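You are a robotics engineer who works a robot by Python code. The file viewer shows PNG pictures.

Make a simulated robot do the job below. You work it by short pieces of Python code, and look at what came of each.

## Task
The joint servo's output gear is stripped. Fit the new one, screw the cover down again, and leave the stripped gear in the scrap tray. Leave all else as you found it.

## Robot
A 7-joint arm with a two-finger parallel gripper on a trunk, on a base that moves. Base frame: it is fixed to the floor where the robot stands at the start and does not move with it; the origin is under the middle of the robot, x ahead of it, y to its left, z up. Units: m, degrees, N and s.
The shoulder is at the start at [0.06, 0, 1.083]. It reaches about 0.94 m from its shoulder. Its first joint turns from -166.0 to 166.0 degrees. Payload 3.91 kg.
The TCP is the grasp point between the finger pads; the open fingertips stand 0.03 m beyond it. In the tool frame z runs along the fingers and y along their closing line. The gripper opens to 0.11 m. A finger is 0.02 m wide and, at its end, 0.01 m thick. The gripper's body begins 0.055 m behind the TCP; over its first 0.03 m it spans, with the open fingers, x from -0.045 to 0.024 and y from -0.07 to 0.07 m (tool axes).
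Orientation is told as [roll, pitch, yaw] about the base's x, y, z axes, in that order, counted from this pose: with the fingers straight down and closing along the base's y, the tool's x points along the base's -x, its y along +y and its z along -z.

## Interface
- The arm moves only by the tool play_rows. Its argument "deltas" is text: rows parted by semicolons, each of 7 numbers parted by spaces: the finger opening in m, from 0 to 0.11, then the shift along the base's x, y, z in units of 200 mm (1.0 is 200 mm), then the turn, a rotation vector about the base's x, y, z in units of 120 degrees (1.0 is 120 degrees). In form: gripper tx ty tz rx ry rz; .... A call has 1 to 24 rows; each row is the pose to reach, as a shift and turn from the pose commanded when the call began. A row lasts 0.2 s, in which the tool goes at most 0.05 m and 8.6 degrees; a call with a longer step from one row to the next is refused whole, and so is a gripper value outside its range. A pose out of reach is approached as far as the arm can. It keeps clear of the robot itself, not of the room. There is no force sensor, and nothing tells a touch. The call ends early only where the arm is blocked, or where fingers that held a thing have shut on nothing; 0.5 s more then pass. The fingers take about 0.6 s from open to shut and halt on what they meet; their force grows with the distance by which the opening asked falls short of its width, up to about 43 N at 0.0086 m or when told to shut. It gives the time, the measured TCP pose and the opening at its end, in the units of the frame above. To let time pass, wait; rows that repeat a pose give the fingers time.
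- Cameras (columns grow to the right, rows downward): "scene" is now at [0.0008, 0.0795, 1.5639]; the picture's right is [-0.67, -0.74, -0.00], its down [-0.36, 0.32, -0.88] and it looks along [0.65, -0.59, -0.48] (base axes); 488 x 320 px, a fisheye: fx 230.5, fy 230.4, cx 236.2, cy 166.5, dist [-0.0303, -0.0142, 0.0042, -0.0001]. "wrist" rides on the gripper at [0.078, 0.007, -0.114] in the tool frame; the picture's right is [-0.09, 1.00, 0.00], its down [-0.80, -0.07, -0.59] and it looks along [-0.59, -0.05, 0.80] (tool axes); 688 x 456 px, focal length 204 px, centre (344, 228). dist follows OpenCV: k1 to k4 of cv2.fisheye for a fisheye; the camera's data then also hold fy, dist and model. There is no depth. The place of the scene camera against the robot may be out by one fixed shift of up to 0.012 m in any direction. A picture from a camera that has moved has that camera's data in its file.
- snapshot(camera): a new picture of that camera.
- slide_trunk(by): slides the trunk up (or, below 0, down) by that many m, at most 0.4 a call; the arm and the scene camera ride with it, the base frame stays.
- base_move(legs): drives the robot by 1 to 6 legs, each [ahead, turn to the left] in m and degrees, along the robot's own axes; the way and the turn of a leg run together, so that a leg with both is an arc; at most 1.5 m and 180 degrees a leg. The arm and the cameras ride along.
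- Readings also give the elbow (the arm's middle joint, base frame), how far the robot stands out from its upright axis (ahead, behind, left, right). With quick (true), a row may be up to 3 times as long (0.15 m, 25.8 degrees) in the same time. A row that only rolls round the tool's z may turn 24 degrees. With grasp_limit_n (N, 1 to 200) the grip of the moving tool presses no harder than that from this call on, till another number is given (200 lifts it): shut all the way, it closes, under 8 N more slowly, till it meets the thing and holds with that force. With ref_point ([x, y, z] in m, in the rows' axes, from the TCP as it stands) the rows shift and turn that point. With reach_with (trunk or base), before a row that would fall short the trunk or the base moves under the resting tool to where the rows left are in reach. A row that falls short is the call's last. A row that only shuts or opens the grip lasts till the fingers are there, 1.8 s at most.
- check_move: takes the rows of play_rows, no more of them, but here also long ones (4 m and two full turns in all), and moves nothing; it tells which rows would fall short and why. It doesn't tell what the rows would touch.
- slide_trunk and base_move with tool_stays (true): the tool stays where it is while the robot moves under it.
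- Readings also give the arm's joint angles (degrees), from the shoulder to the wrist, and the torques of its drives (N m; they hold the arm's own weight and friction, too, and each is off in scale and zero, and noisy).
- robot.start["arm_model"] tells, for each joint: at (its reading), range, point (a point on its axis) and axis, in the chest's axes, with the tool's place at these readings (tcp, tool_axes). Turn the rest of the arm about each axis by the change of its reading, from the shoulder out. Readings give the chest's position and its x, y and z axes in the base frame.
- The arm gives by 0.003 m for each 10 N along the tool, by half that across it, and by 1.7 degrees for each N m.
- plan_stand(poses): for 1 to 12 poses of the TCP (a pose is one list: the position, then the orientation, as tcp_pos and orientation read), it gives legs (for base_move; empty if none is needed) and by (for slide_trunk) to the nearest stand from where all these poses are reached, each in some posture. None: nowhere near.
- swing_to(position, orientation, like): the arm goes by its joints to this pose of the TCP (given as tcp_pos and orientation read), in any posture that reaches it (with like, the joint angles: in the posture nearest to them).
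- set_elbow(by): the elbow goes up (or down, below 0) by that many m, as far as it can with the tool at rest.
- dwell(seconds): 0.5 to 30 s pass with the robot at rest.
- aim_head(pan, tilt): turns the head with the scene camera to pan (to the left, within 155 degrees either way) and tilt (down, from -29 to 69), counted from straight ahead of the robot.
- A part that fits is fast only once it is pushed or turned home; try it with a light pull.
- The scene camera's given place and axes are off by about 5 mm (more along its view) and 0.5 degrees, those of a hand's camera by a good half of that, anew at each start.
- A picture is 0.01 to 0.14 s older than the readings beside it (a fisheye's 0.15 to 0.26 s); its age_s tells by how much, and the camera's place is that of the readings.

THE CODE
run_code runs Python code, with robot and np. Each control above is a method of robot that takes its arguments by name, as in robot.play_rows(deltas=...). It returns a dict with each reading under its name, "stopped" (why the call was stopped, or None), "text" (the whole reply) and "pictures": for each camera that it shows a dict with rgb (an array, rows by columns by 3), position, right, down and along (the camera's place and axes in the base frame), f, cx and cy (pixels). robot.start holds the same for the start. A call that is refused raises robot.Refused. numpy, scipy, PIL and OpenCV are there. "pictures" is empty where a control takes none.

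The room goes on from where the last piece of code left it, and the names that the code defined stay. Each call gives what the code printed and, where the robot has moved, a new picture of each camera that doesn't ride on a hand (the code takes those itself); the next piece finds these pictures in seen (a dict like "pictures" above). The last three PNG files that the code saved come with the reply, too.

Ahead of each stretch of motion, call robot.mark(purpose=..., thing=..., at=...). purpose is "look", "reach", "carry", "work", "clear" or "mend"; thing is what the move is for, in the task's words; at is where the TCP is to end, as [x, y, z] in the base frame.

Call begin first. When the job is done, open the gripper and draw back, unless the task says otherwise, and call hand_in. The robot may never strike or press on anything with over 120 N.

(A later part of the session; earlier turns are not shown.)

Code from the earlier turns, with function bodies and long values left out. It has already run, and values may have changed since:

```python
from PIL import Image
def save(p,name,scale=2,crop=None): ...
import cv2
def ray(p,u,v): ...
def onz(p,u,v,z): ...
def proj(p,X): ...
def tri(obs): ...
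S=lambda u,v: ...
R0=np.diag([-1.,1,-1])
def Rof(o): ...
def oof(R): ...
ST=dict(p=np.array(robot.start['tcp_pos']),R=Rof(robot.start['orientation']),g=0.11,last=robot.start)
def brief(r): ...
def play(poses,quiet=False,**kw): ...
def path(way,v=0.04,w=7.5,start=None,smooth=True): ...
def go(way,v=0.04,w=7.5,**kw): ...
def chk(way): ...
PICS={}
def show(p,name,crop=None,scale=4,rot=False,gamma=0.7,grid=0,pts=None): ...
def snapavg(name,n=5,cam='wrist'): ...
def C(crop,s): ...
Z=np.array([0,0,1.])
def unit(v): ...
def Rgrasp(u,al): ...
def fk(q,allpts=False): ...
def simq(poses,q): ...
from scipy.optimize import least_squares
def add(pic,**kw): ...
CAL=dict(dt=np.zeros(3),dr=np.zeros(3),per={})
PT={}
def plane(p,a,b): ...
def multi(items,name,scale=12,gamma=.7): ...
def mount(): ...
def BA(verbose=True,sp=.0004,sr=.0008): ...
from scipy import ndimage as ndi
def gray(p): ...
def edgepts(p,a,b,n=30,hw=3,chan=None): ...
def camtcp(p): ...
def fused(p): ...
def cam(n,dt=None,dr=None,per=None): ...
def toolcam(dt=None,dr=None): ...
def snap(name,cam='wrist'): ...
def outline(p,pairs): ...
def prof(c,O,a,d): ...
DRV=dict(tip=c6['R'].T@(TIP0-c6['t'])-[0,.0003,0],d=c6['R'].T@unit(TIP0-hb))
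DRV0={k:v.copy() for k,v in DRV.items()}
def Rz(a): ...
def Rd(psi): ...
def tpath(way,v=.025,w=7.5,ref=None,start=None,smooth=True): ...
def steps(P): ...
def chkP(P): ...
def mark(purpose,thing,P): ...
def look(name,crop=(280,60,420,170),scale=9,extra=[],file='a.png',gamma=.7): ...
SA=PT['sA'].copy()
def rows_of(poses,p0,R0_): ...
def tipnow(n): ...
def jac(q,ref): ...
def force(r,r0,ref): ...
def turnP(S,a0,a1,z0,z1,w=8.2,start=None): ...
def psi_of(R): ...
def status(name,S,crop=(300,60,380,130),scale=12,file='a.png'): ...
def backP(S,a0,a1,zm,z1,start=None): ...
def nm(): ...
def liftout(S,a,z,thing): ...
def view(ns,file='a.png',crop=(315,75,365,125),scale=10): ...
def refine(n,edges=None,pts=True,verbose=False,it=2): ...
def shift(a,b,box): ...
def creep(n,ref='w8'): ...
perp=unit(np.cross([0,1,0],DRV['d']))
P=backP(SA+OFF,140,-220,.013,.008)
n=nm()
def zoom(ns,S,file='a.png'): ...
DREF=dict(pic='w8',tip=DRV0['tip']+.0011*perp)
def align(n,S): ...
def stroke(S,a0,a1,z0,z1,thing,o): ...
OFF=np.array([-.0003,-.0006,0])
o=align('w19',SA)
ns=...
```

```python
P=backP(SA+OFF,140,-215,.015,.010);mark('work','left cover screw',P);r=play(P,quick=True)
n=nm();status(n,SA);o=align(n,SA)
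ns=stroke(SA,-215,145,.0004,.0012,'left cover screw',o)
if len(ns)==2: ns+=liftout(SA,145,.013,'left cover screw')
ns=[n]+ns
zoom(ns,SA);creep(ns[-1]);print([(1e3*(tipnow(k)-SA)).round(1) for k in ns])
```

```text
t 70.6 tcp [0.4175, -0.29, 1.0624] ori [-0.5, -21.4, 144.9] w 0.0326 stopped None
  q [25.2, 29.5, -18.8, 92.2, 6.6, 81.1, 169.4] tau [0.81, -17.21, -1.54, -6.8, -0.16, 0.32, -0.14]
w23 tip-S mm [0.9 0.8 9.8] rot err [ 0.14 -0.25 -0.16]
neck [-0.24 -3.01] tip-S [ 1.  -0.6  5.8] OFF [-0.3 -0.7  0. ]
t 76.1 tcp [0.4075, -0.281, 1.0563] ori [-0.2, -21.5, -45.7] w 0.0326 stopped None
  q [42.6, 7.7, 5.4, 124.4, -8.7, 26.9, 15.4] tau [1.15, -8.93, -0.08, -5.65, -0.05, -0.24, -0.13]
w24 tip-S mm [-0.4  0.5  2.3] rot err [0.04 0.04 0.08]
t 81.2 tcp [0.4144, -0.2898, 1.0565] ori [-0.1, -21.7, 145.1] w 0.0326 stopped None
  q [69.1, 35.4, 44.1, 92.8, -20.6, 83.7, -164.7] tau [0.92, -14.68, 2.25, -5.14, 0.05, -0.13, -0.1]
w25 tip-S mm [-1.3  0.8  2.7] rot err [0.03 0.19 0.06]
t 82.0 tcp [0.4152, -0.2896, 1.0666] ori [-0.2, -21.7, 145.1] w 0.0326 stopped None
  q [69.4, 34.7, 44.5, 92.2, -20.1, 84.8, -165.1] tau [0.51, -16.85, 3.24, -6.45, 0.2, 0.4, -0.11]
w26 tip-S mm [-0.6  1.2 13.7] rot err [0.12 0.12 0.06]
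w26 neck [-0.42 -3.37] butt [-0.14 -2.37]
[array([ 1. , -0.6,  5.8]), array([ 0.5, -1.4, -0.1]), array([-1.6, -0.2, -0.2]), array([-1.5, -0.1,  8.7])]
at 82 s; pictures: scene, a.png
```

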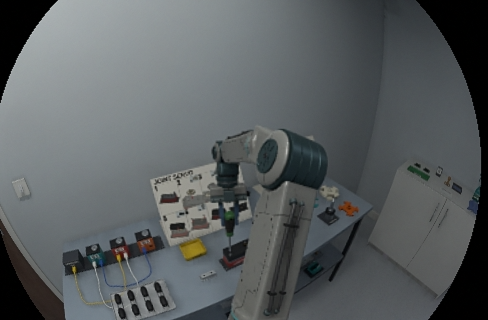

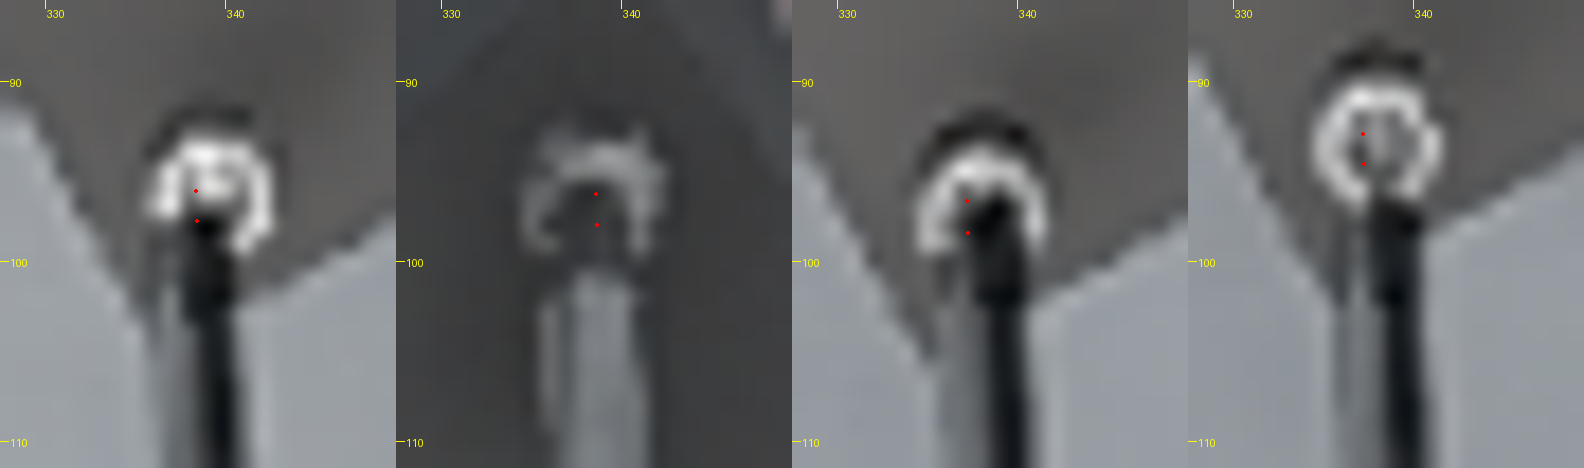

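```python
def edge_half(p,a,b,n=40,hw=3.5):
    g=gray(p);a=np.array(a,float);b=np.array(b,float);t=unit(b-a);nn=np.array([-t[1],t[0]]);s=np.arange(-hw,hw+.01,.1);out=[]
    for f_ in np.linspace(0,1,n):
        c=a+(b-a)*f_
        for k in range(2):
            P=c+s[:,None]*nn;v=ndi.map_coordinates(g,[P[:,1],P[:,0]],order=1,mode='nearest');lo,hi=v[:10].mean(),v[-10:].mean()
            if abs(hi-lo)<15: c=None;break
            c=c+nn*(hw-2*hw*np.clip((v-lo)/(hi-lo),0,1).mean())
        if c is not None: out.append(c)
    return np.array(out).reshape(-1,2)
def refine2(n,corner=('c1','c2','c4')):
    p=PICS[n];c=cam(n,per=np.zeros(6));K=PT[corner[0]];E_=[]
    for b in corner[1:]:
        d=unit(PT[b]-K);e=edge_half(p,proj(c,K+d*.004),proj(c,K+d*.04));e=e[~((abs(e[:,0]-339)<7.5)&(e[:,1]>88))];E_.append((PT[b],e))
    def f(x):
        c=cam(n,per=np.r_[x,0,0,0,0]);r=[x/.003]
        for B_,e in E_:
            a,b=proj(c,K),proj(c,B_);t=unit(b-a);r.append((e-a)@[-t[1],t[0]]/.3)
        return np.concatenate(r)
    x=least_squares(f,[0,0],x_scale=1e-3,loss='soft_l1').x;CAL['per'][n]=np.r_[x,0,0,0,0];return x
def patch(n,S,r=9,sc=14):
    u,v=proj(cam(n),S);s=np.arange(-r,r,1/sc);yy,xx=np.meshgrid(s,s,indexing='ij')
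    a=np.stack([ndi.map_coordinates(np.asarray(PICS[n]['rgb'],float)[...,k],[yy+v,xx+u],order=3) for k in range(3)],2)
    return (255*(a.clip(0,255)/255)**.7).astype(np.uint8)
hv=['w8','w13','w14','w18','w19','w22','w23','w26'];ims=[]
for k in hv:
    x=refine2(k);a=patch(k,SA);g=a.astype(float).mean(2);pr=g[:,126-25:126+25].mean(1)
    i=np.argmin(pr[:110]);j=i+np.argmax(np.gradient(pr)[i:i+40]);print(k,(1e3*x).round(1),'dark',round((i-126)/14,2),'edge',round((j-126)/14,2))
    a[126,::4]=[255,0,0];a[::4,126]=[255,0,0];ims.append(a)
Image.fromarray(np.vstack([np.hstack(ims[:4]),np.hstack(ims[4:])])).resize((1512,756)).save('a.png')
multi([(PICS[k],(310,85,375,255)) for k in('w8','w18','w26')],'b.png',6)
```

```text
w8 [ 0.4 -1.3] dark -4.5 edge -3.5
w13 [ 0.7 -1.4] dark -4.21 edge -2.71
w14 [ 0.4 -1. ] dark -4.14 edge -2.93
w18 [ 0.3 -1.5] dark -3.64 edge -2.64
w19 [ 0.2 -1.7] dark -3.71 edge -2.43
w22 [ 0.3 -0.9] dark -3.43 edge -2.14
w23 [ 0.2 -2.1] dark -3.86 edge -2.64
w26 [ 0.1 -3.4] dark -3.79 edge -2.57
at 82 s; pictures: a.png, b.png
```

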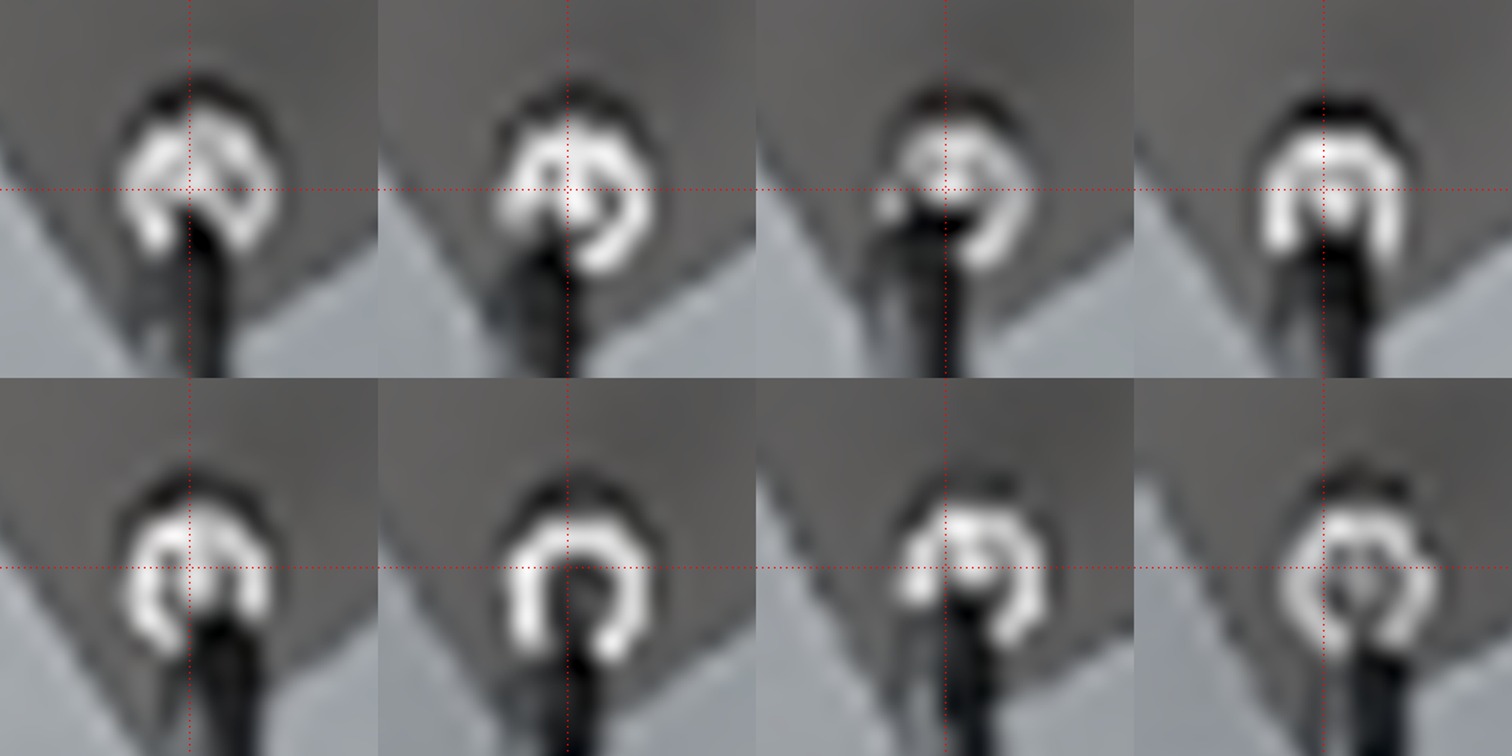

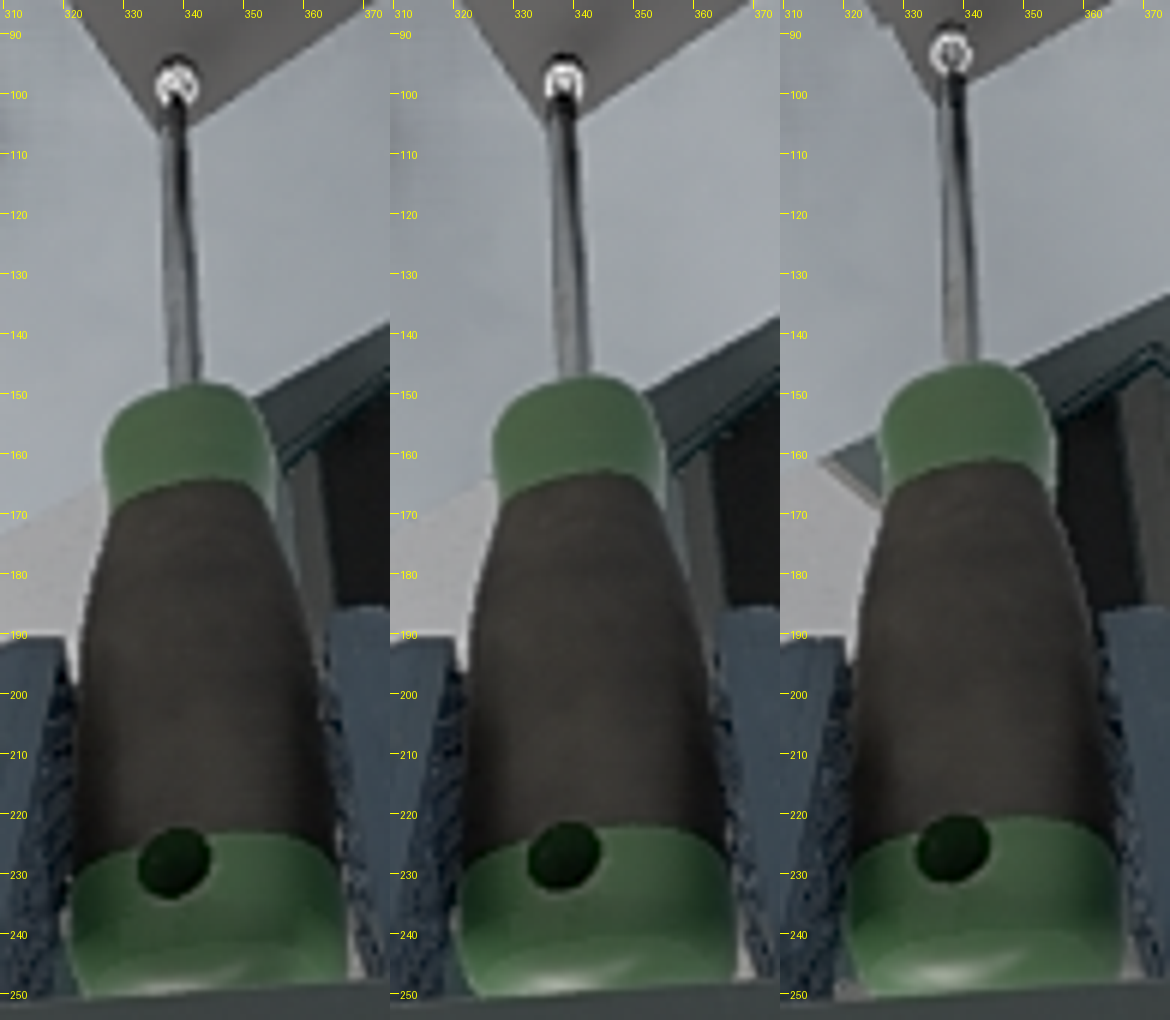

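```python
def projv(c,X):
    X=X-c['position'];z=X@c['along'];return c['cx']+c['f']*(X@c['right'])/z,c['cy']+c['f']*(X@c['down'])/z
_G={}
def gs(n):
    if n not in _G: _G[n]=ndi.spline_filter(ndi.gaussian_filter(gray(PICS[n]),.6))
    return _G[n]
def rect(n,c,X,r=.007,st=.0005):
    s=np.arange(-r,r+1e-9,st);xx,yy=np.meshgrid(s,s);m=xx**2+yy**2<=r*r;P=X+np.c_[xx[m],yy[m],0*xx[m]];u,v=projv(c,P)
    return ndi.map_coordinates(gs(n),[v,u],order=3,prefilter=False,mode='nearest'),u,v
def match(n,ref,X,r=.007,mask=None):
    c=cam(n);T,u0,v0=rect(ref,cam(ref),X,r);_,u1,v1=rect(n,c,X,r);m=np.ones(len(T),bool) if mask is None else mask(ref,u0,v0)&mask(n,u1,v1)
    def f(x):
        I=rect(n,c,X+[x[0]*1e-3,x[1]*1e-3,0],r)[0][m];A_=np.c_[I,np.ones(len(I))];return A_@np.linalg.lstsq(A_,T[m],rcond=None)[0]-T[m]
    s=least_squares(f,[.01,.01],diff_step=None);return X+[s.x[0]*1e-3,s.x[1]*1e-3,0],s.fun.std()/T[m].std()
def refine3(n,ref,names):
    CAL['per'][n]=np.zeros(6)
    for it in range(2):
        ob=[]
        for k in names:
            X,e=match(n,ref,PT[k])
            if e<.45: ob.append((k,proj(cam(n),X)))
        f=lambda x:np.r_[np.concatenate([(proj(cam(n,per=x),PT[k])-uv)/.15 for k,uv in ob]),x[:3]/.0006,x[3:]/.001]
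        s=least_squares(f,np.zeros(6),x_scale=1e-3,loss='soft_l1');CAL['per'][n]=s.x
    return len(ob),round(s.fun[:-6].std()*.15,2)
BA(False,sp=.0005,sr=.001)
def msk(n,u,v):
    return v<proj(cam(n),SA)[1]+.8
for k in ['w9','w12','w13','w14','w17','w18','w19','w21','w22','w23','w25','w26']:
    q=refine3(k,'w8',['bG','h1','h2','shaft','c4','c2','hc1']);X,e=match(k,'w8',SA,.006,msk);d=(X-SA)*1e3;rd=unit((SA-cam(k)['position'])*[1,1,0]);tn=np.linalg.norm((SA-cam(k)['position'])[:2])/(cam(k)['position']-SA)[2]
    print(k,q,(1e3*CAL['per'][k][:3]).round(1),'tcp z',round(cam(k)['t'][2],4),'rise',round(d@rd/tn,1),'lat',round(d@np.cross(Z,rd),1),round(e,2))
```

```text
dt [ 0.0004  0.0009 -0.0019] [0.0002 0.0002 0.0004] dr deg [ 0.2662 -0.1607  0.3217] [0.0601 0.051  0.0738] rms 0.19313989847917012 [(('w6', 'c2'), array([-1. ,  0.2]))]
w9 (7, np.float64(0.04)) [ 0.2 -0.5 -0.5] tcp z 1.0535 rise -0.4 lat 0.1 0.46
w12 (7, np.float64(0.08)) [-0.1 -2.  -0.1] tcp z 1.0531 rise -0.2 lat 0.1 0.58
w13 (7, np.float64(0.05)) [ 0.5 -0.6 -0.6] tcp z 1.0621 rise 0.5 lat 0.2 0.21
w14 (7, np.float64(0.05)) [ 0.2 -0.2 -0.3] tcp z 1.0594 rise 0.5 lat 0.7 0.39
w17 (7, np.float64(0.06)) [-0.6 -1.2 -0.9] tcp z 1.0545 rise 0.8 lat 0.2 0.67
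w18 (7, np.float64(0.03)) [ 0.1 -0.5 -0.4] tcp z 1.0624 rise 1.5 lat 0.1 0.25
w19 (7, np.float64(0.07)) [-0.  -0.7 -0.3] tcp z 1.0611 rise 1.6 lat 0.0 0.23
w21 (7, np.float64(0.05)) [-0.2 -0.1  0.4] tcp z 1.0555 rise 1.0 lat -0.8 0.74
w22 (7, np.float64(0.08)) [ 0.1 -0.1 -0.3] tcp z 1.0653 rise 1.2 lat 0.1 0.54
w23 (7, np.float64(0.43)) [ 0.2 -0.3 -0.5] tcp z 1.0626 rise 1.9 lat 0.3 0.24
w25 (7, np.float64(0.41)) [ 0.4 -0.5  0.3] tcp z 1.0561 rise 1.8 lat 0.3 0.53
w26 (7, np.float64(0.51)) [ 0.  -0.7 -1.1] tcp z 1.0657 rise 2.4 lat 0.1 0.32
at 82 s; pictures: none, as the robot has not moved
```

```python
FE=['bG','h1','h2','shaft','c4','c2','hc1']
for k in ['w9','w12','w17','w21','w25']:
    s=shift('w8',k,(322,143,360,172));c=cam(k);print(k,s,c['R'].T@(SA-c['t']),(1e3*(c['t']+c['R']@(DREF['tip']-.00105*s[1]*perp)-SA)).round(1))
DRV['tip']=DREF['tip']+.00105*4.0*perp
P=backP(SA+OFF,145,-220,.015,.010);print(steps(P));mark('work','left cover screw',P)
P=tpath([(SA+OFF+[0,0,.015 if k<6 else .010],Rd(145-365*k/6),0) for k in range(1,7)],w=16.1);print(steps(P))
r=play(P,quick=True)
n=nm();status(n,SA);s=shift('w8',n,(322,143,360,172));DRV['tip']=DREF['tip']-.00105*s[1]*perp
print(s,refine3(n,'w8',FE),(1e3*(tipnow(n)-SA)).round(1),DRV)
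```

```text
w9 [ 0.01 -0.01] [ 0.0575 -0.      0.1711] [ 0.2 -0.6  0.3]
w12 [-0.04 -0.38] [ 0.0578 -0.0001  0.1706] [ 0.1 -0.5 -0. ]
w17 [-0.14 -1.23] [ 0.059  -0.      0.1717] [ 0.2 -0.7  1.4]
w21 [-0.23 -2.29] [0.061  0.0002 0.1719] [-0.1 -0.1  2.3]
w25 [-0.38 -3.35] [0.0627 0.0001 0.1719] [-0.5  0.1  3. ]
(25, np.float64(0.0017508463426989705), 15.305110541230814)
(24, np.float64(0.0018272344634876134), 15.974918442378783)
t 87.3 tcp [0.4141, -0.2885, 1.0631] ori [-0.3, -21.5, 139.9] w 0.0326 stopped None
  q [25.4, 29.3, -19.4, 92.7, 8.2, 81.4, 173.1] tau [0.91, -17.73, -1.14, -6.45, -0.09, 0.28, -0.14]
w27 tip-S mm [-0.2  1.6  9.6] rot err [ 0.14 -0.04 -0.19]
[-0.37 -4.04] (7, np.float64(0.09)) [-0.4  1.1  9.3] {'tip': array([0.0618, 0.0003, 0.1691]), 'd': array([0.3667, 0.0033, 0.9303])}
at 87 s; pictures: scene, a.png
```

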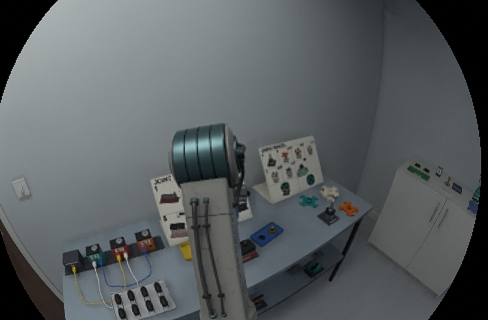

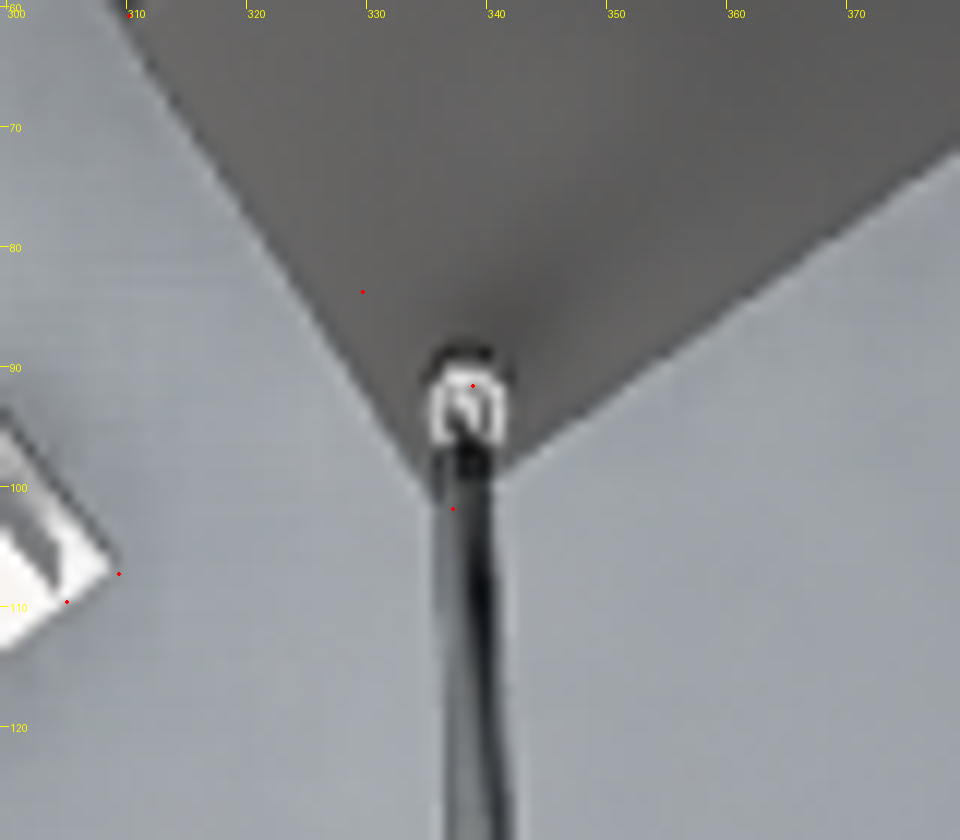

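```python
cur=ST['p']+ST['R']@DRV['tip'];S_=np.r_[cur[:2]+[.0003,-.0012],SA[2]];print(S_-SA)
P0=[(S_+[0,0,z]-Rd(-220)@DRV['tip'],Rd(-220),0) for z in(.006,.0015)]
P=P0+turnP(SA+OFF,-220,-190,.0015,.0015,start=P0[-1]);mark('work','left cover screw',P);r=play(P)
n=nm();status(n,SA)
cT=DRV['tip']-DRV['d']*(DRV['tip'][2]-.009)/DRV['d'][2];print(cT)
cW=ST['p']+ST['R']@cT
def Rv(a): return Rz(a)@R0
pf=np.r_[(SA+OFF)[:2],cW[2]+cT[2]-.001]
PP=tpath([(pf+Rv(-190)@cT,Rv(-190),0)],w=3,ref=cT);print(steps(PP),pf);chkP(PP)
```

```text
[ 0.     -0.0018  0.    ]
t 89.0 tcp [0.4161, -0.2879, 1.0565] ori [-0.1, -21.5, 170.2] w 0.0326 stopped None
  q [23.2, 28.2, -15.9, 94.9, -2.7, 77.0, 152.4] tau [0.31, -14.24, -0.47, -5.61, 0.25, -0.19, -0.14]
w28 tip-S mm [-0.3  0.2  3.1] rot err [-0.07  0.02  0.14]
[-0.0013 -0.0003  0.009 ]
(9, np.float64(0.0005978207718317838), 2.740700087554191) [ 0.4106 -0.287   1.0548]
every row is in reach
at 89 s; pictures: scene, a.png
```

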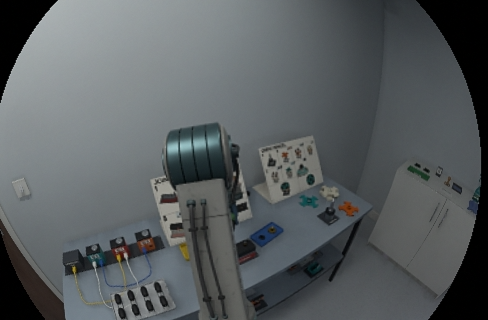

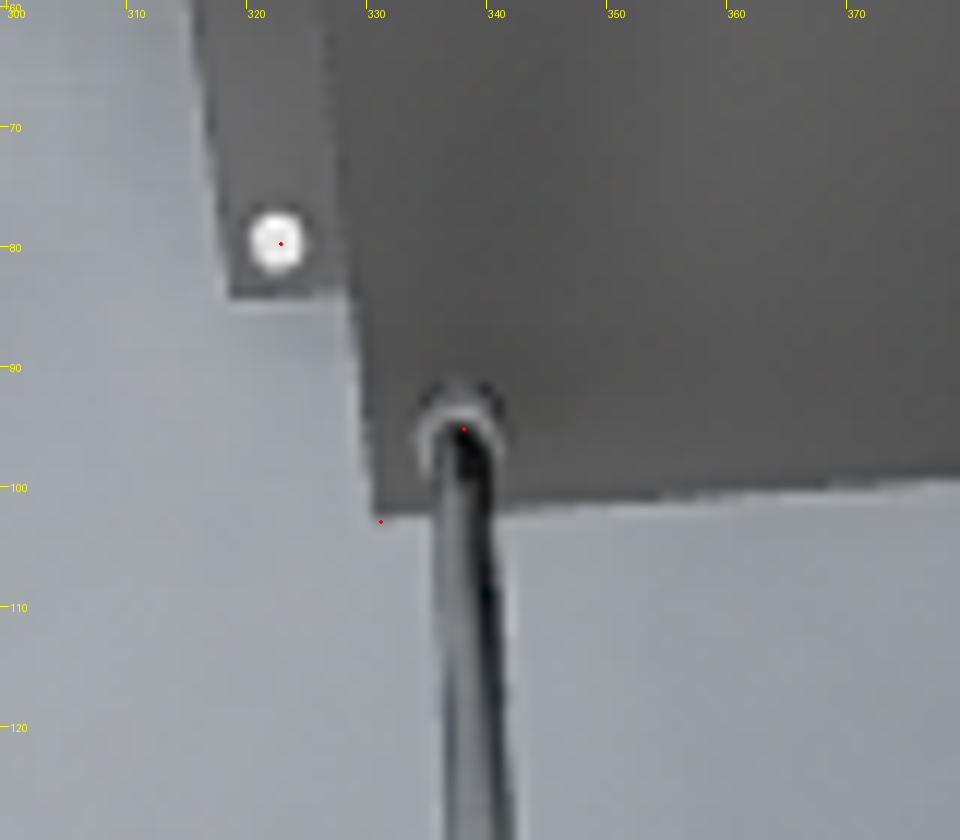

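```python
mark('work','screwdriver (bring the hand in line with it)',PP);r=play(PP[:3],grasp_limit_n=5)
n=nm();look(n,(290,60,400,260),6)
```

```text
t 90.0 tcp [0.4124, -0.2871, 1.0573] ori [0.1, -14.6, 170.1] w 0.0332 stopped None
  q [23.9, 24.5, -15.8, 99.4, -0.8, 69.8, 151.2] tau [0.56, -14.39, -1.02, -5.69, 0.12, -0.42, -0.05]
at 90 s; pictures: scene, a.png
```

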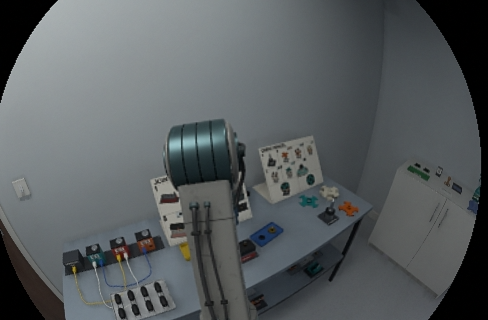

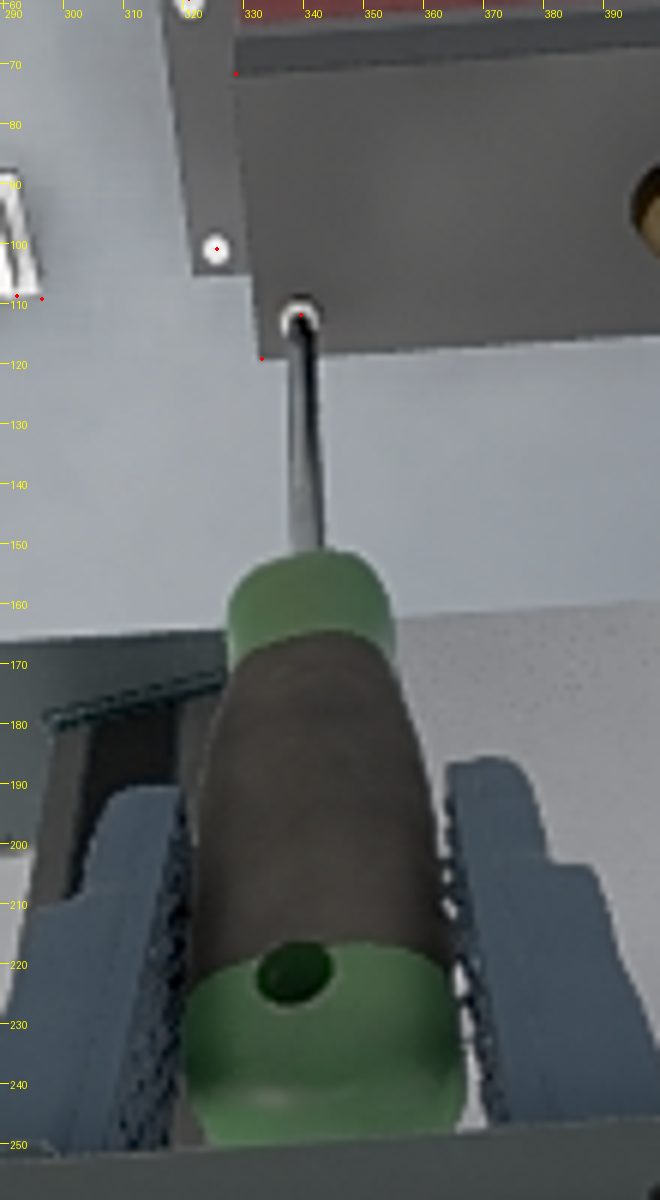

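```python
r=play(PP[3:],grasp_limit_n=5)
n=nm();look(n,(250,60,460,260),6);c=cam(n);print(n,c['R'].T@(SA+[0,0,.003]-c['t']));print(r['text'])
```

```text
t 91.6 tcp [0.4105, -0.285, 1.0564] ori [0.0, 0.0, 170.3] w 0.0319 stopped None
  q [26.7, 17.4, -14.9, 109.0, 5.4, 54.3, 145.7] tau [0.58, -12.75, -0.75, -5.96, 0.03, -0.16, -0.04]
w30 [0.0005 0.0008 0.1794]
clock: 91.6
tcp_pos: [0.4105, -0.285, 1.0564]
orientation: [0.0, 0.0, 170.3]
width: 0.0319
joint angles: [26.7, 17.4, -14.9, 109.0, 5.4, 54.3, 145.7]
joint torques: [0.58, -12.75, -0.75, -5.96, 0.03, -0.16, -0.04]
elbow: [0.1894, -0.0743, 1.4367]
joints allow a turn about the tool's z of: [30.0, -360.0]
trunk travel left (down, up): [-0.528, 0.082]
robot x, y, heading: [-0.0005, 0.0025, 0.2]
stands out: [0.512, 0.25, 0.258, 0.345]
chest position: [-0.0002, -0.0004, 1.0826]
chest axes: [[1.0, 0.0, 0.0], [0.0, 1.0, 0.0], [0.0, 0.0, 1.0]]
head pan, tilt: [-42.3, 28.8]
at 92 s; pictures: scene, a.png
```

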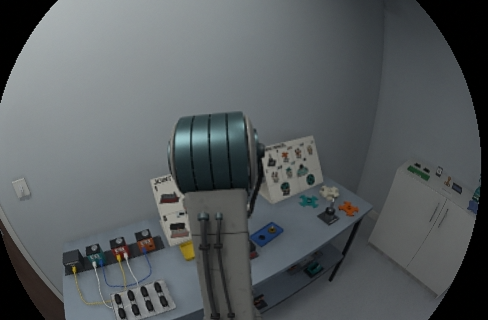

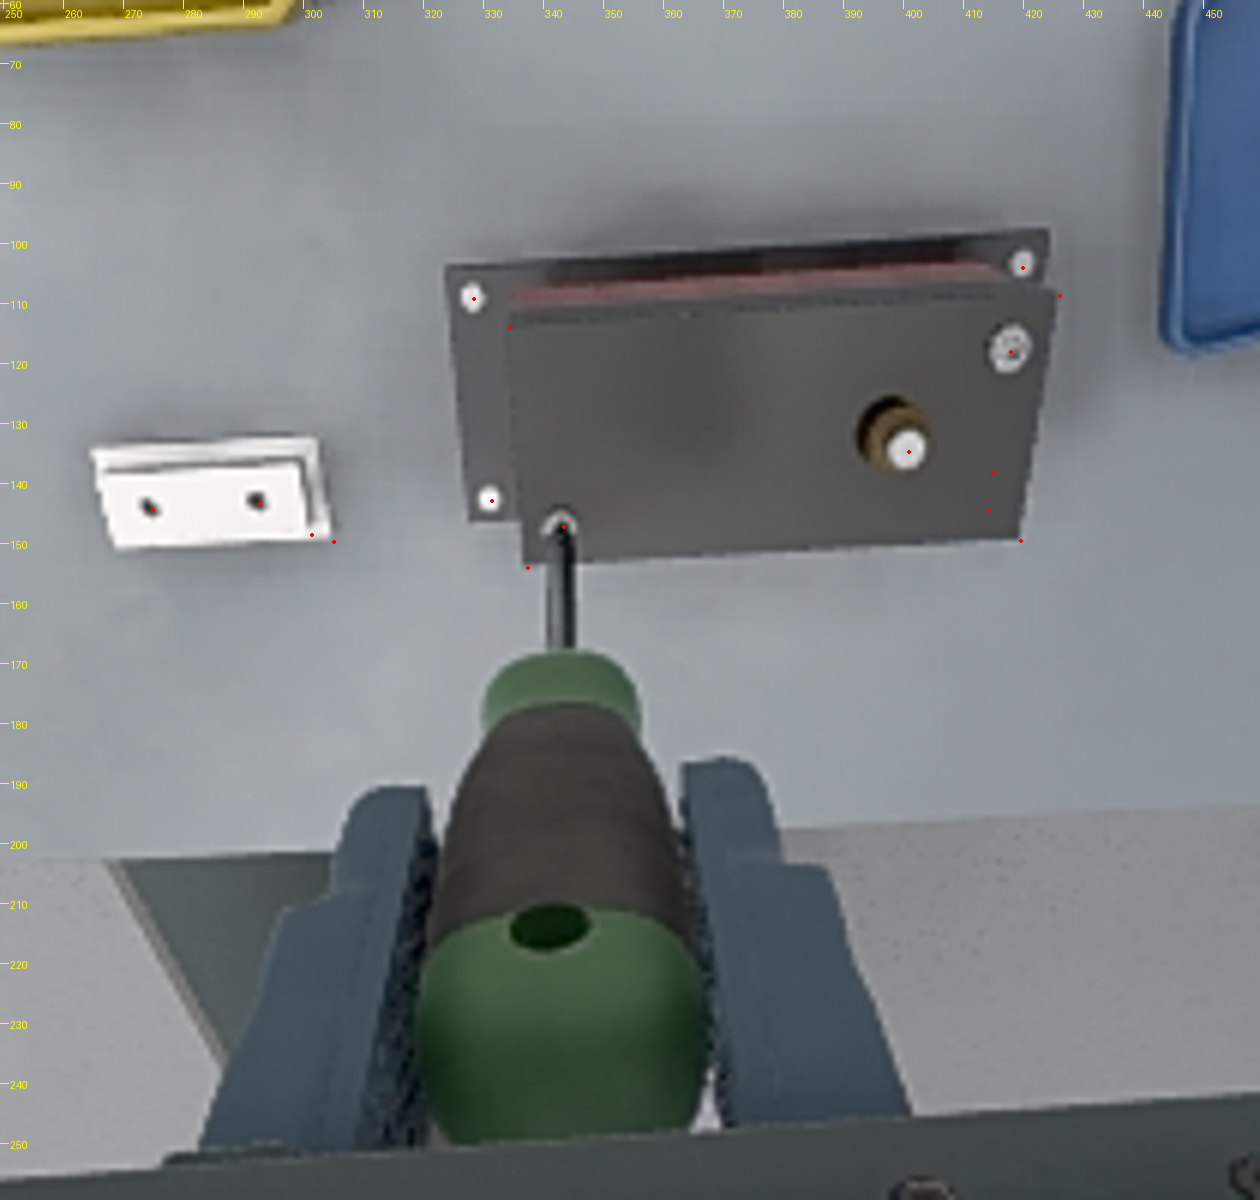

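```python
T_=C((250,60),6)
add('w30',bG=T_(473,297),bL=T_(489,498),bF=T_(1023,263),sB=T_(1010,348),shaft=T_(906,449),c4=T_(1019,538),c1=T_(524,566),c3=T_(1057,288),h1=T_(256,500),h2=T_(150,507))
BA(['sA','sB','shaft'],sp=.0005,sr=.001);SA=PT['sA'].copy();SB=PT['sB'].copy()
c=cam('w30');tt=c['R'].T@(SA+[0,0,.003]-c['t']);print('tip in tool',tt,'cmd-actual',ST['p']-c['t'],proj(toolcam(),[0,0,.179]))
def roll(p,a0,a1,g=0,w=22.5):
    n=int(np.ceil(abs(a1-a0)/w))+1;sp=np.ones(n);sp[0]=sp[-1]=.5;s=np.cumsum(sp)/sp.sum()
    return [(np.array(p,float),Rv(a0+(a1-a0)*x),g) for x in s]
LT=.1793;DRV=dict(tip=np.array([0,0,LT]),d=Z.copy())
pp=ST['p']+[0,0,-.0003]
P=[(pp,Rv(-190),0)]+roll(pp,-190,100);mark('work','left cover screw',P);r=play(P,grasp_limit_n=200)
n=nm();status(n,SA,(250,60,460,260),6)
```

```text
dt [ 0.0005  0.0009 -0.002 ] [0.0002 0.0002 0.0004] dr deg [ 0.2392 -0.1566  0.3177] [0.0556 0.0492 0.0714] rms 0.19268503667434345 [(('w6', 'c2'), array([-1. ,  0.3]))]
sA [ 0.4109 -0.2861  0.8733] [0.0003 0.0003 0.0004]
sB [ 0.4209 -0.3896  0.8733] [0.0003 0.0003 0.0004]
shaft [ 0.4104 -0.363   0.8883] [0.0003 0.0003 0.0004]
tip in tool [0.001  0.0003 0.1792] cmd-actual [ 0.0005 -0.0014 -0.0008] [342.8818 148.2717]
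t 95.2 tcp [0.4107, -0.2859, 1.0572] ori [-0.2, -0.1, 100.1] w 0.0314 stopped None
  q [68.7, 19.9, 35.6, 109.0, -13.7, 55.3, -127.0] tau [0.93, -12.25, 1.42, -6.01, -0.18, -0.43, -0.08]
w31 tip-S mm [0.1 0.9 4.7] rot err [ 0.13 -0.18  0.13]
at 95 s; pictures: scene, a.png
```

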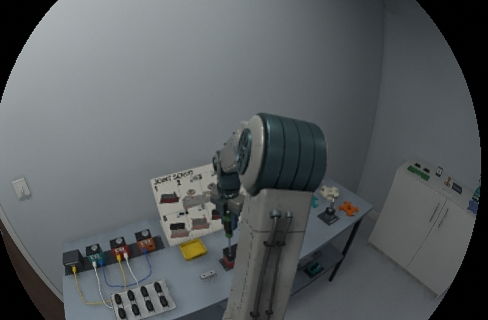

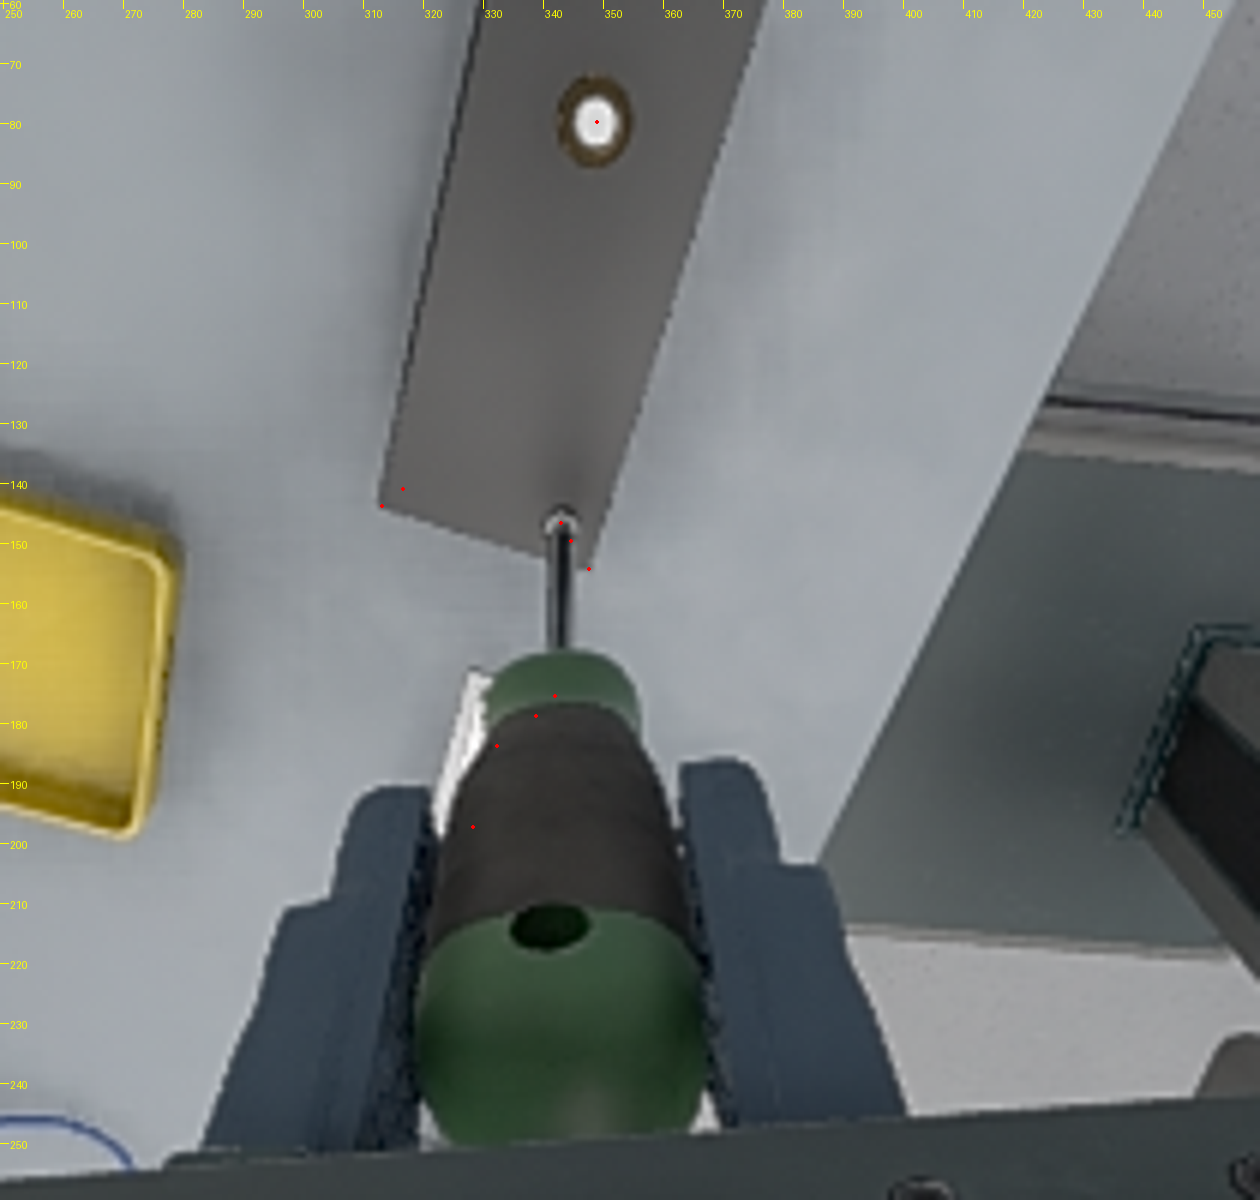

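```python
FE2=['bG','h1','h2','shaft','c4','bF']
def meas(S,ref='w30',F_=FE2):
    n=nm();snapavg(n);raw=tipnow(n);q=refine3(n,ref,F_);print(n,q,'tip-S raw',(1e3*(raw-S)).round(1),'refined',(1e3*(tipnow(n)-S)).round(1),'cmd',(1e3*(ST['p']+ST['R']@DRV['tip']-S)).round(1));return n
P=roll(pp,100,145);mark('work','left cover screw',P);r=play(P);ns=[meas(SA)]
ph=pp+[0,0,.009]
P=[(ph,Rv(145),0)]+roll(ph,145,-215);mark('work','left cover screw',P);r=play(P);ns+=[meas(SA)]
view(ns,crop=(320,120,370,175),scale=14)
```

```text
t 96.3 tcp [0.4109, -0.2856, 1.0573] ori [0.2, 0.1, 145.2] w 0.0314 stopped None
  q [76.8, 22.5, 46.4, 109.0, -19.4, 56.6, -166.7] tau [0.66, -10.55, 1.86, -5.51, -0.03, -0.3, -0.14]
w32 (6, np.float64(0.07)) tip-S raw [-0.1  1.4  4.7] refined [-0.7  0.8  4.1] cmd [-0.3 -0.8  1.9]
t 100.3 tcp [0.4101, -0.2876, 1.0635] ori [0.1, 0.0, 145.1] w 0.0314 stopped None
  q [23.6, 17.2, -18.7, 108.2, 6.6, 55.6, 169.7] tau [0.69, -13.96, -0.84, -6.96, -0.07, -0.12, -0.15]
w33 (6, np.float64(0.05)) tip-S raw [-0.4 -0.6 10.6] refined [-1.  -0.9 10.6] cmd [-0.3 -0.8 10.9]
at 100 s; pictures: scene, a.png
```

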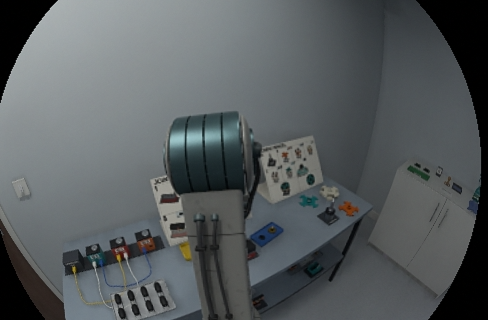

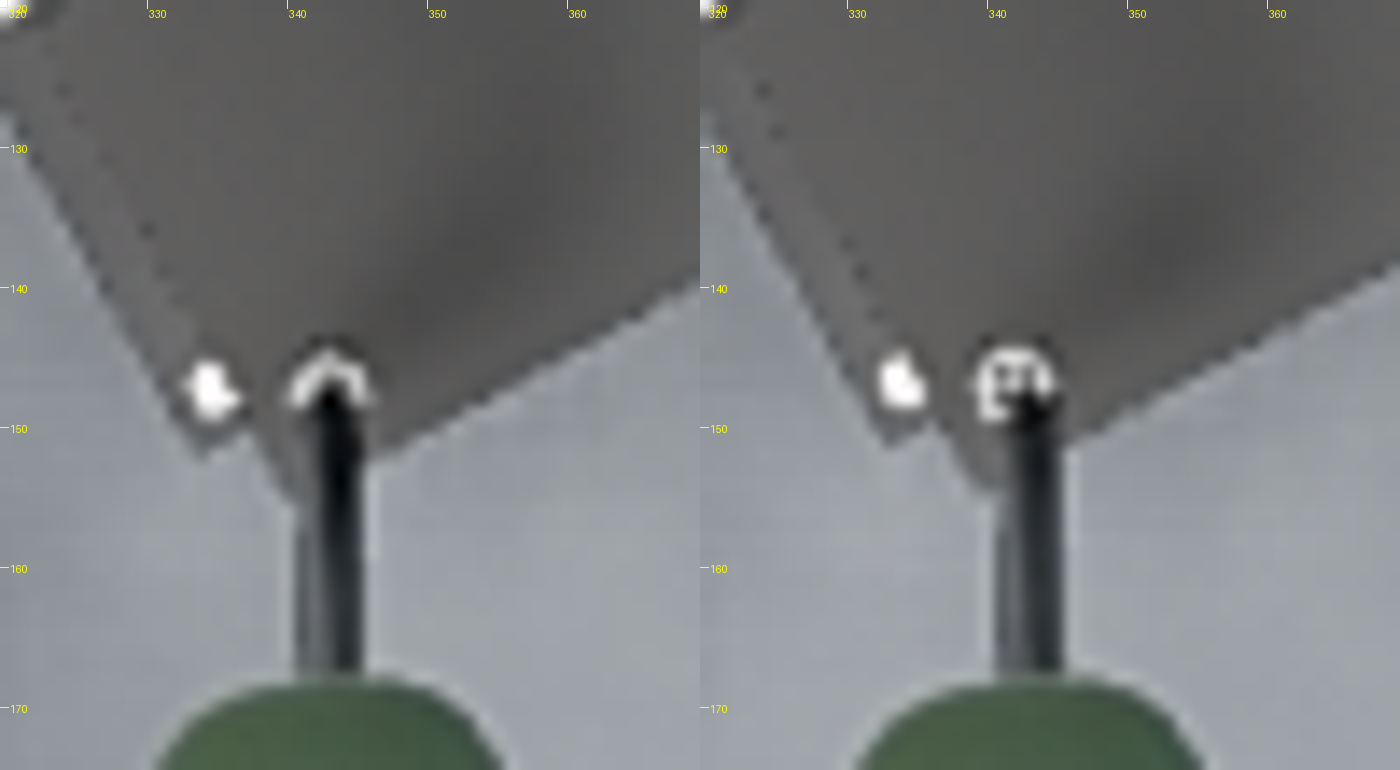

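```python
DRV['tip']=np.array([.001,.0002,LT])
OFF=np.array([.0002,-.0001,0])
def turn1(S,n,a0,a1,zc,thing,w=22.5):
    e=tipnow(n)-S;pe=np.r_[ST['p'][:2]-e[:2]*.8,S[2]+zc+LT];pa=np.r_[(S+OFF)[:2]*.5+pe[:2]*.5,pe[2]]
    P=[(pe+[0,0,.004],Rv(a0),0),(pe,Rv(a0),0),(pa,Rv(a0+np.sign(a1-a0)*5),0)]+roll(pa,a0+np.sign(a1-a0)*5,a1,w=w);mark('work',thing,P);return play(P)
def back1(S,a0,a1,zh,thing):
    ph=S+OFF+[0,0,zh+LT];P=[(ph,Rv(a0),0)]+roll(ph,a0,a1);mark('work',thing,P);return play(P)
turn1(SA,ns[-1],-215,145,.0032,'left cover screw');ns=[meas(SA)]
view(ns,crop=(320,120,370,175),scale=14)
```

```text
t 104.7 tcp [0.4093, -0.2873, 1.0575] ori [0.1, 0.3, 145.2] w 0.0314 stopped None
  q [77.6, 22.6, 47.5, 109.2, -19.9, 56.5, -166.3] tau [1.12, -11.48, 2.01, -5.59, 0.0, -0.24, -0.05]
w34 (6, np.float64(0.08)) tip-S raw [ 0.4 -0.7  4.5] refined [ 0.3 -0.2  4.3] cmd [ 0.8 -0.5  3.2]
at 105 s; pictures: scene, a.png
```

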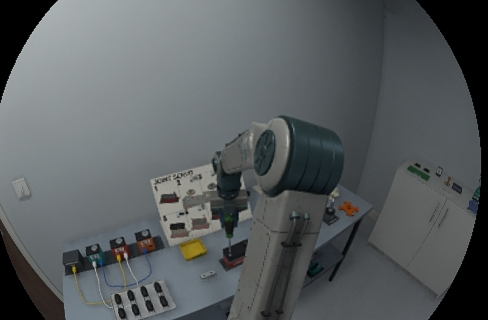

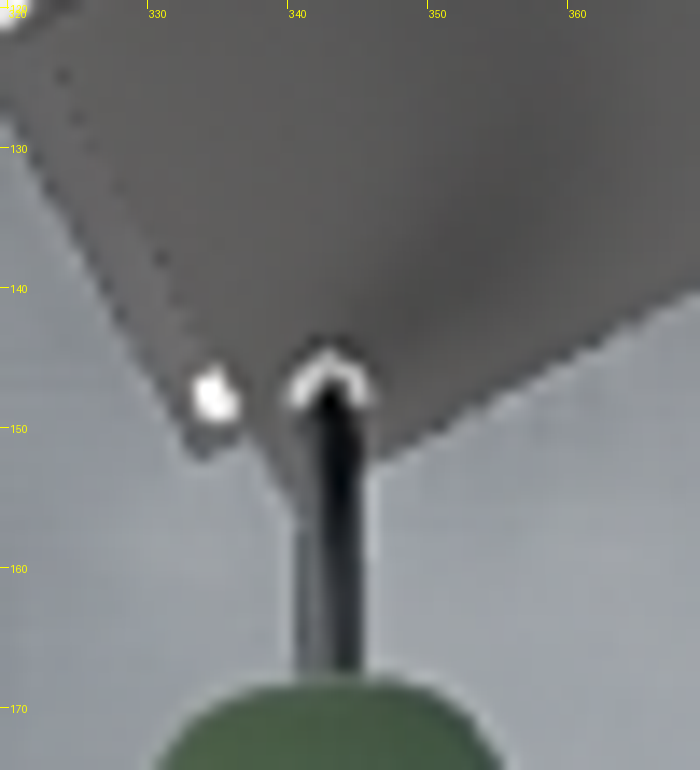

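```python
UU=unit(PT['c1']+PT['c2']-PT['c3']-PT['c4']);UU[2]=0;VV=np.cross(UU,Z);CC=(PT['c1']+PT['c2']+PT['c3']+PT['c4'])/4
def relpose(n,ref,verbose=False):
    a=gray(PICS[ref]);b=gray(PICS[n]);b=b*a[:180].mean()/b[:180].mean()
    a8=ndi.gaussian_filter(a,.8).clip(0,255).round().astype(np.uint8);b8=ndi.gaussian_filter(b,.8).clip(0,255).round().astype(np.uint8)
    m=np.zeros(a.shape,np.uint8);m[8:235,8:-8]=1;m[135:,330:356]=0;m[160:,285:415]=0;m[235:330,8:150]=1;m[235:330,540:-8]=1
    P0=cv2.goodFeaturesToTrack(a8,300,.01,5,mask=m);P1,st,err=cv2.calcOpticalFlowPyrLK(a8,b8,P0,None,winSize=(13,13),maxLevel=1,criteria=(3,50,.001))
    c=cam(ref);X=[];U=[]
    for p0,p1_,s in zip(P0[:,0],P1[:,0],st[:,0]):
        if not s: continue
        x=onz(c,*p0,.8696)
        if not(abs((x-CC)@UU)<.062 and abs((x-CC)@VV)<.029):
            x=onz(c,*p0,.812)
            if (x-CC)@VV<-.14 or (x-CC)@VV>.26: continue
        X.append(x);U.append(p1_)
    X=np.array(X);U=np.array(U)
    def f(x):
        u_,v_=projv(cam(n,per=x),X);return np.r_[(u_-U[:,0])/.1,(v_-U[:,1])/.1,x[:3]/.001,x[3:]/.0015]
    s=least_squares(f,np.zeros(6),x_scale=1e-3,loss='soft_l1');CAL['per'][n]=s.x
    d=tipnow(n)-tipnow(ref);print(n,'vs',ref,len(X),'res',round(np.median(abs(s.fun[:-6]))*.1,3),'tip moved mm',(1e3*d).round(2));return d
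relpose('w34','w32');print(shift('w32','w34',(325,200,362,225)))
sv=DRV['tip'].copy();DRV['tip']=np.array([.059,0,.17])
relpose('w12','w9');relpose('w17','w12');relpose('w21','w17');DRV['tip']=sv
```

```text
w34 vs w32 172 res 0.067 tip moved mm [ 0.34 -0.19  0.22]
[-0.06 -0.08]
w12 vs w9 127 res 0.096 tip moved mm [-0.41  0.27 -0.35]
w17 vs w12 134 res 0.07 tip moved mm [-0.65  0.49  1.15]
w21 vs w17 132 res 0.107 tip moved mm [-1.3   1.34  0.9 ]
at 105 s; pictures: none, as the robot has not moved
```

```python
ph=ST['p']+[0,0,.005]
P=path([(ph,None,0)],v=.004);mark('work','left cover screw',P);r=play(P);ns=['w34',meas(SA)]
view(ns,crop=(325,130,360,170),scale=20)
ss=snapavg('s3',8,'scene');show(ss,'b.png',(210,220,270,280),14)
```

```text
t 105.5 tcp [0.4105, -0.2846, 1.0609] ori [0.0, 0.3, 145.2] w 0.0314 stopped None
  q [77.8, 22.2, 47.7, 108.9, -19.5, 57.0, -166.7] tau [1.01, -12.92, 2.3, -6.96, 0.08, -0.09, -0.09]
w35 (6, np.float64(0.07)) tip-S raw [1.3 0.5 8.3] refined [1.1 0.2 8.2] cmd [ 0.8 -0.5  8.2]
at 106 s; pictures: scene, a.png, b.png
```

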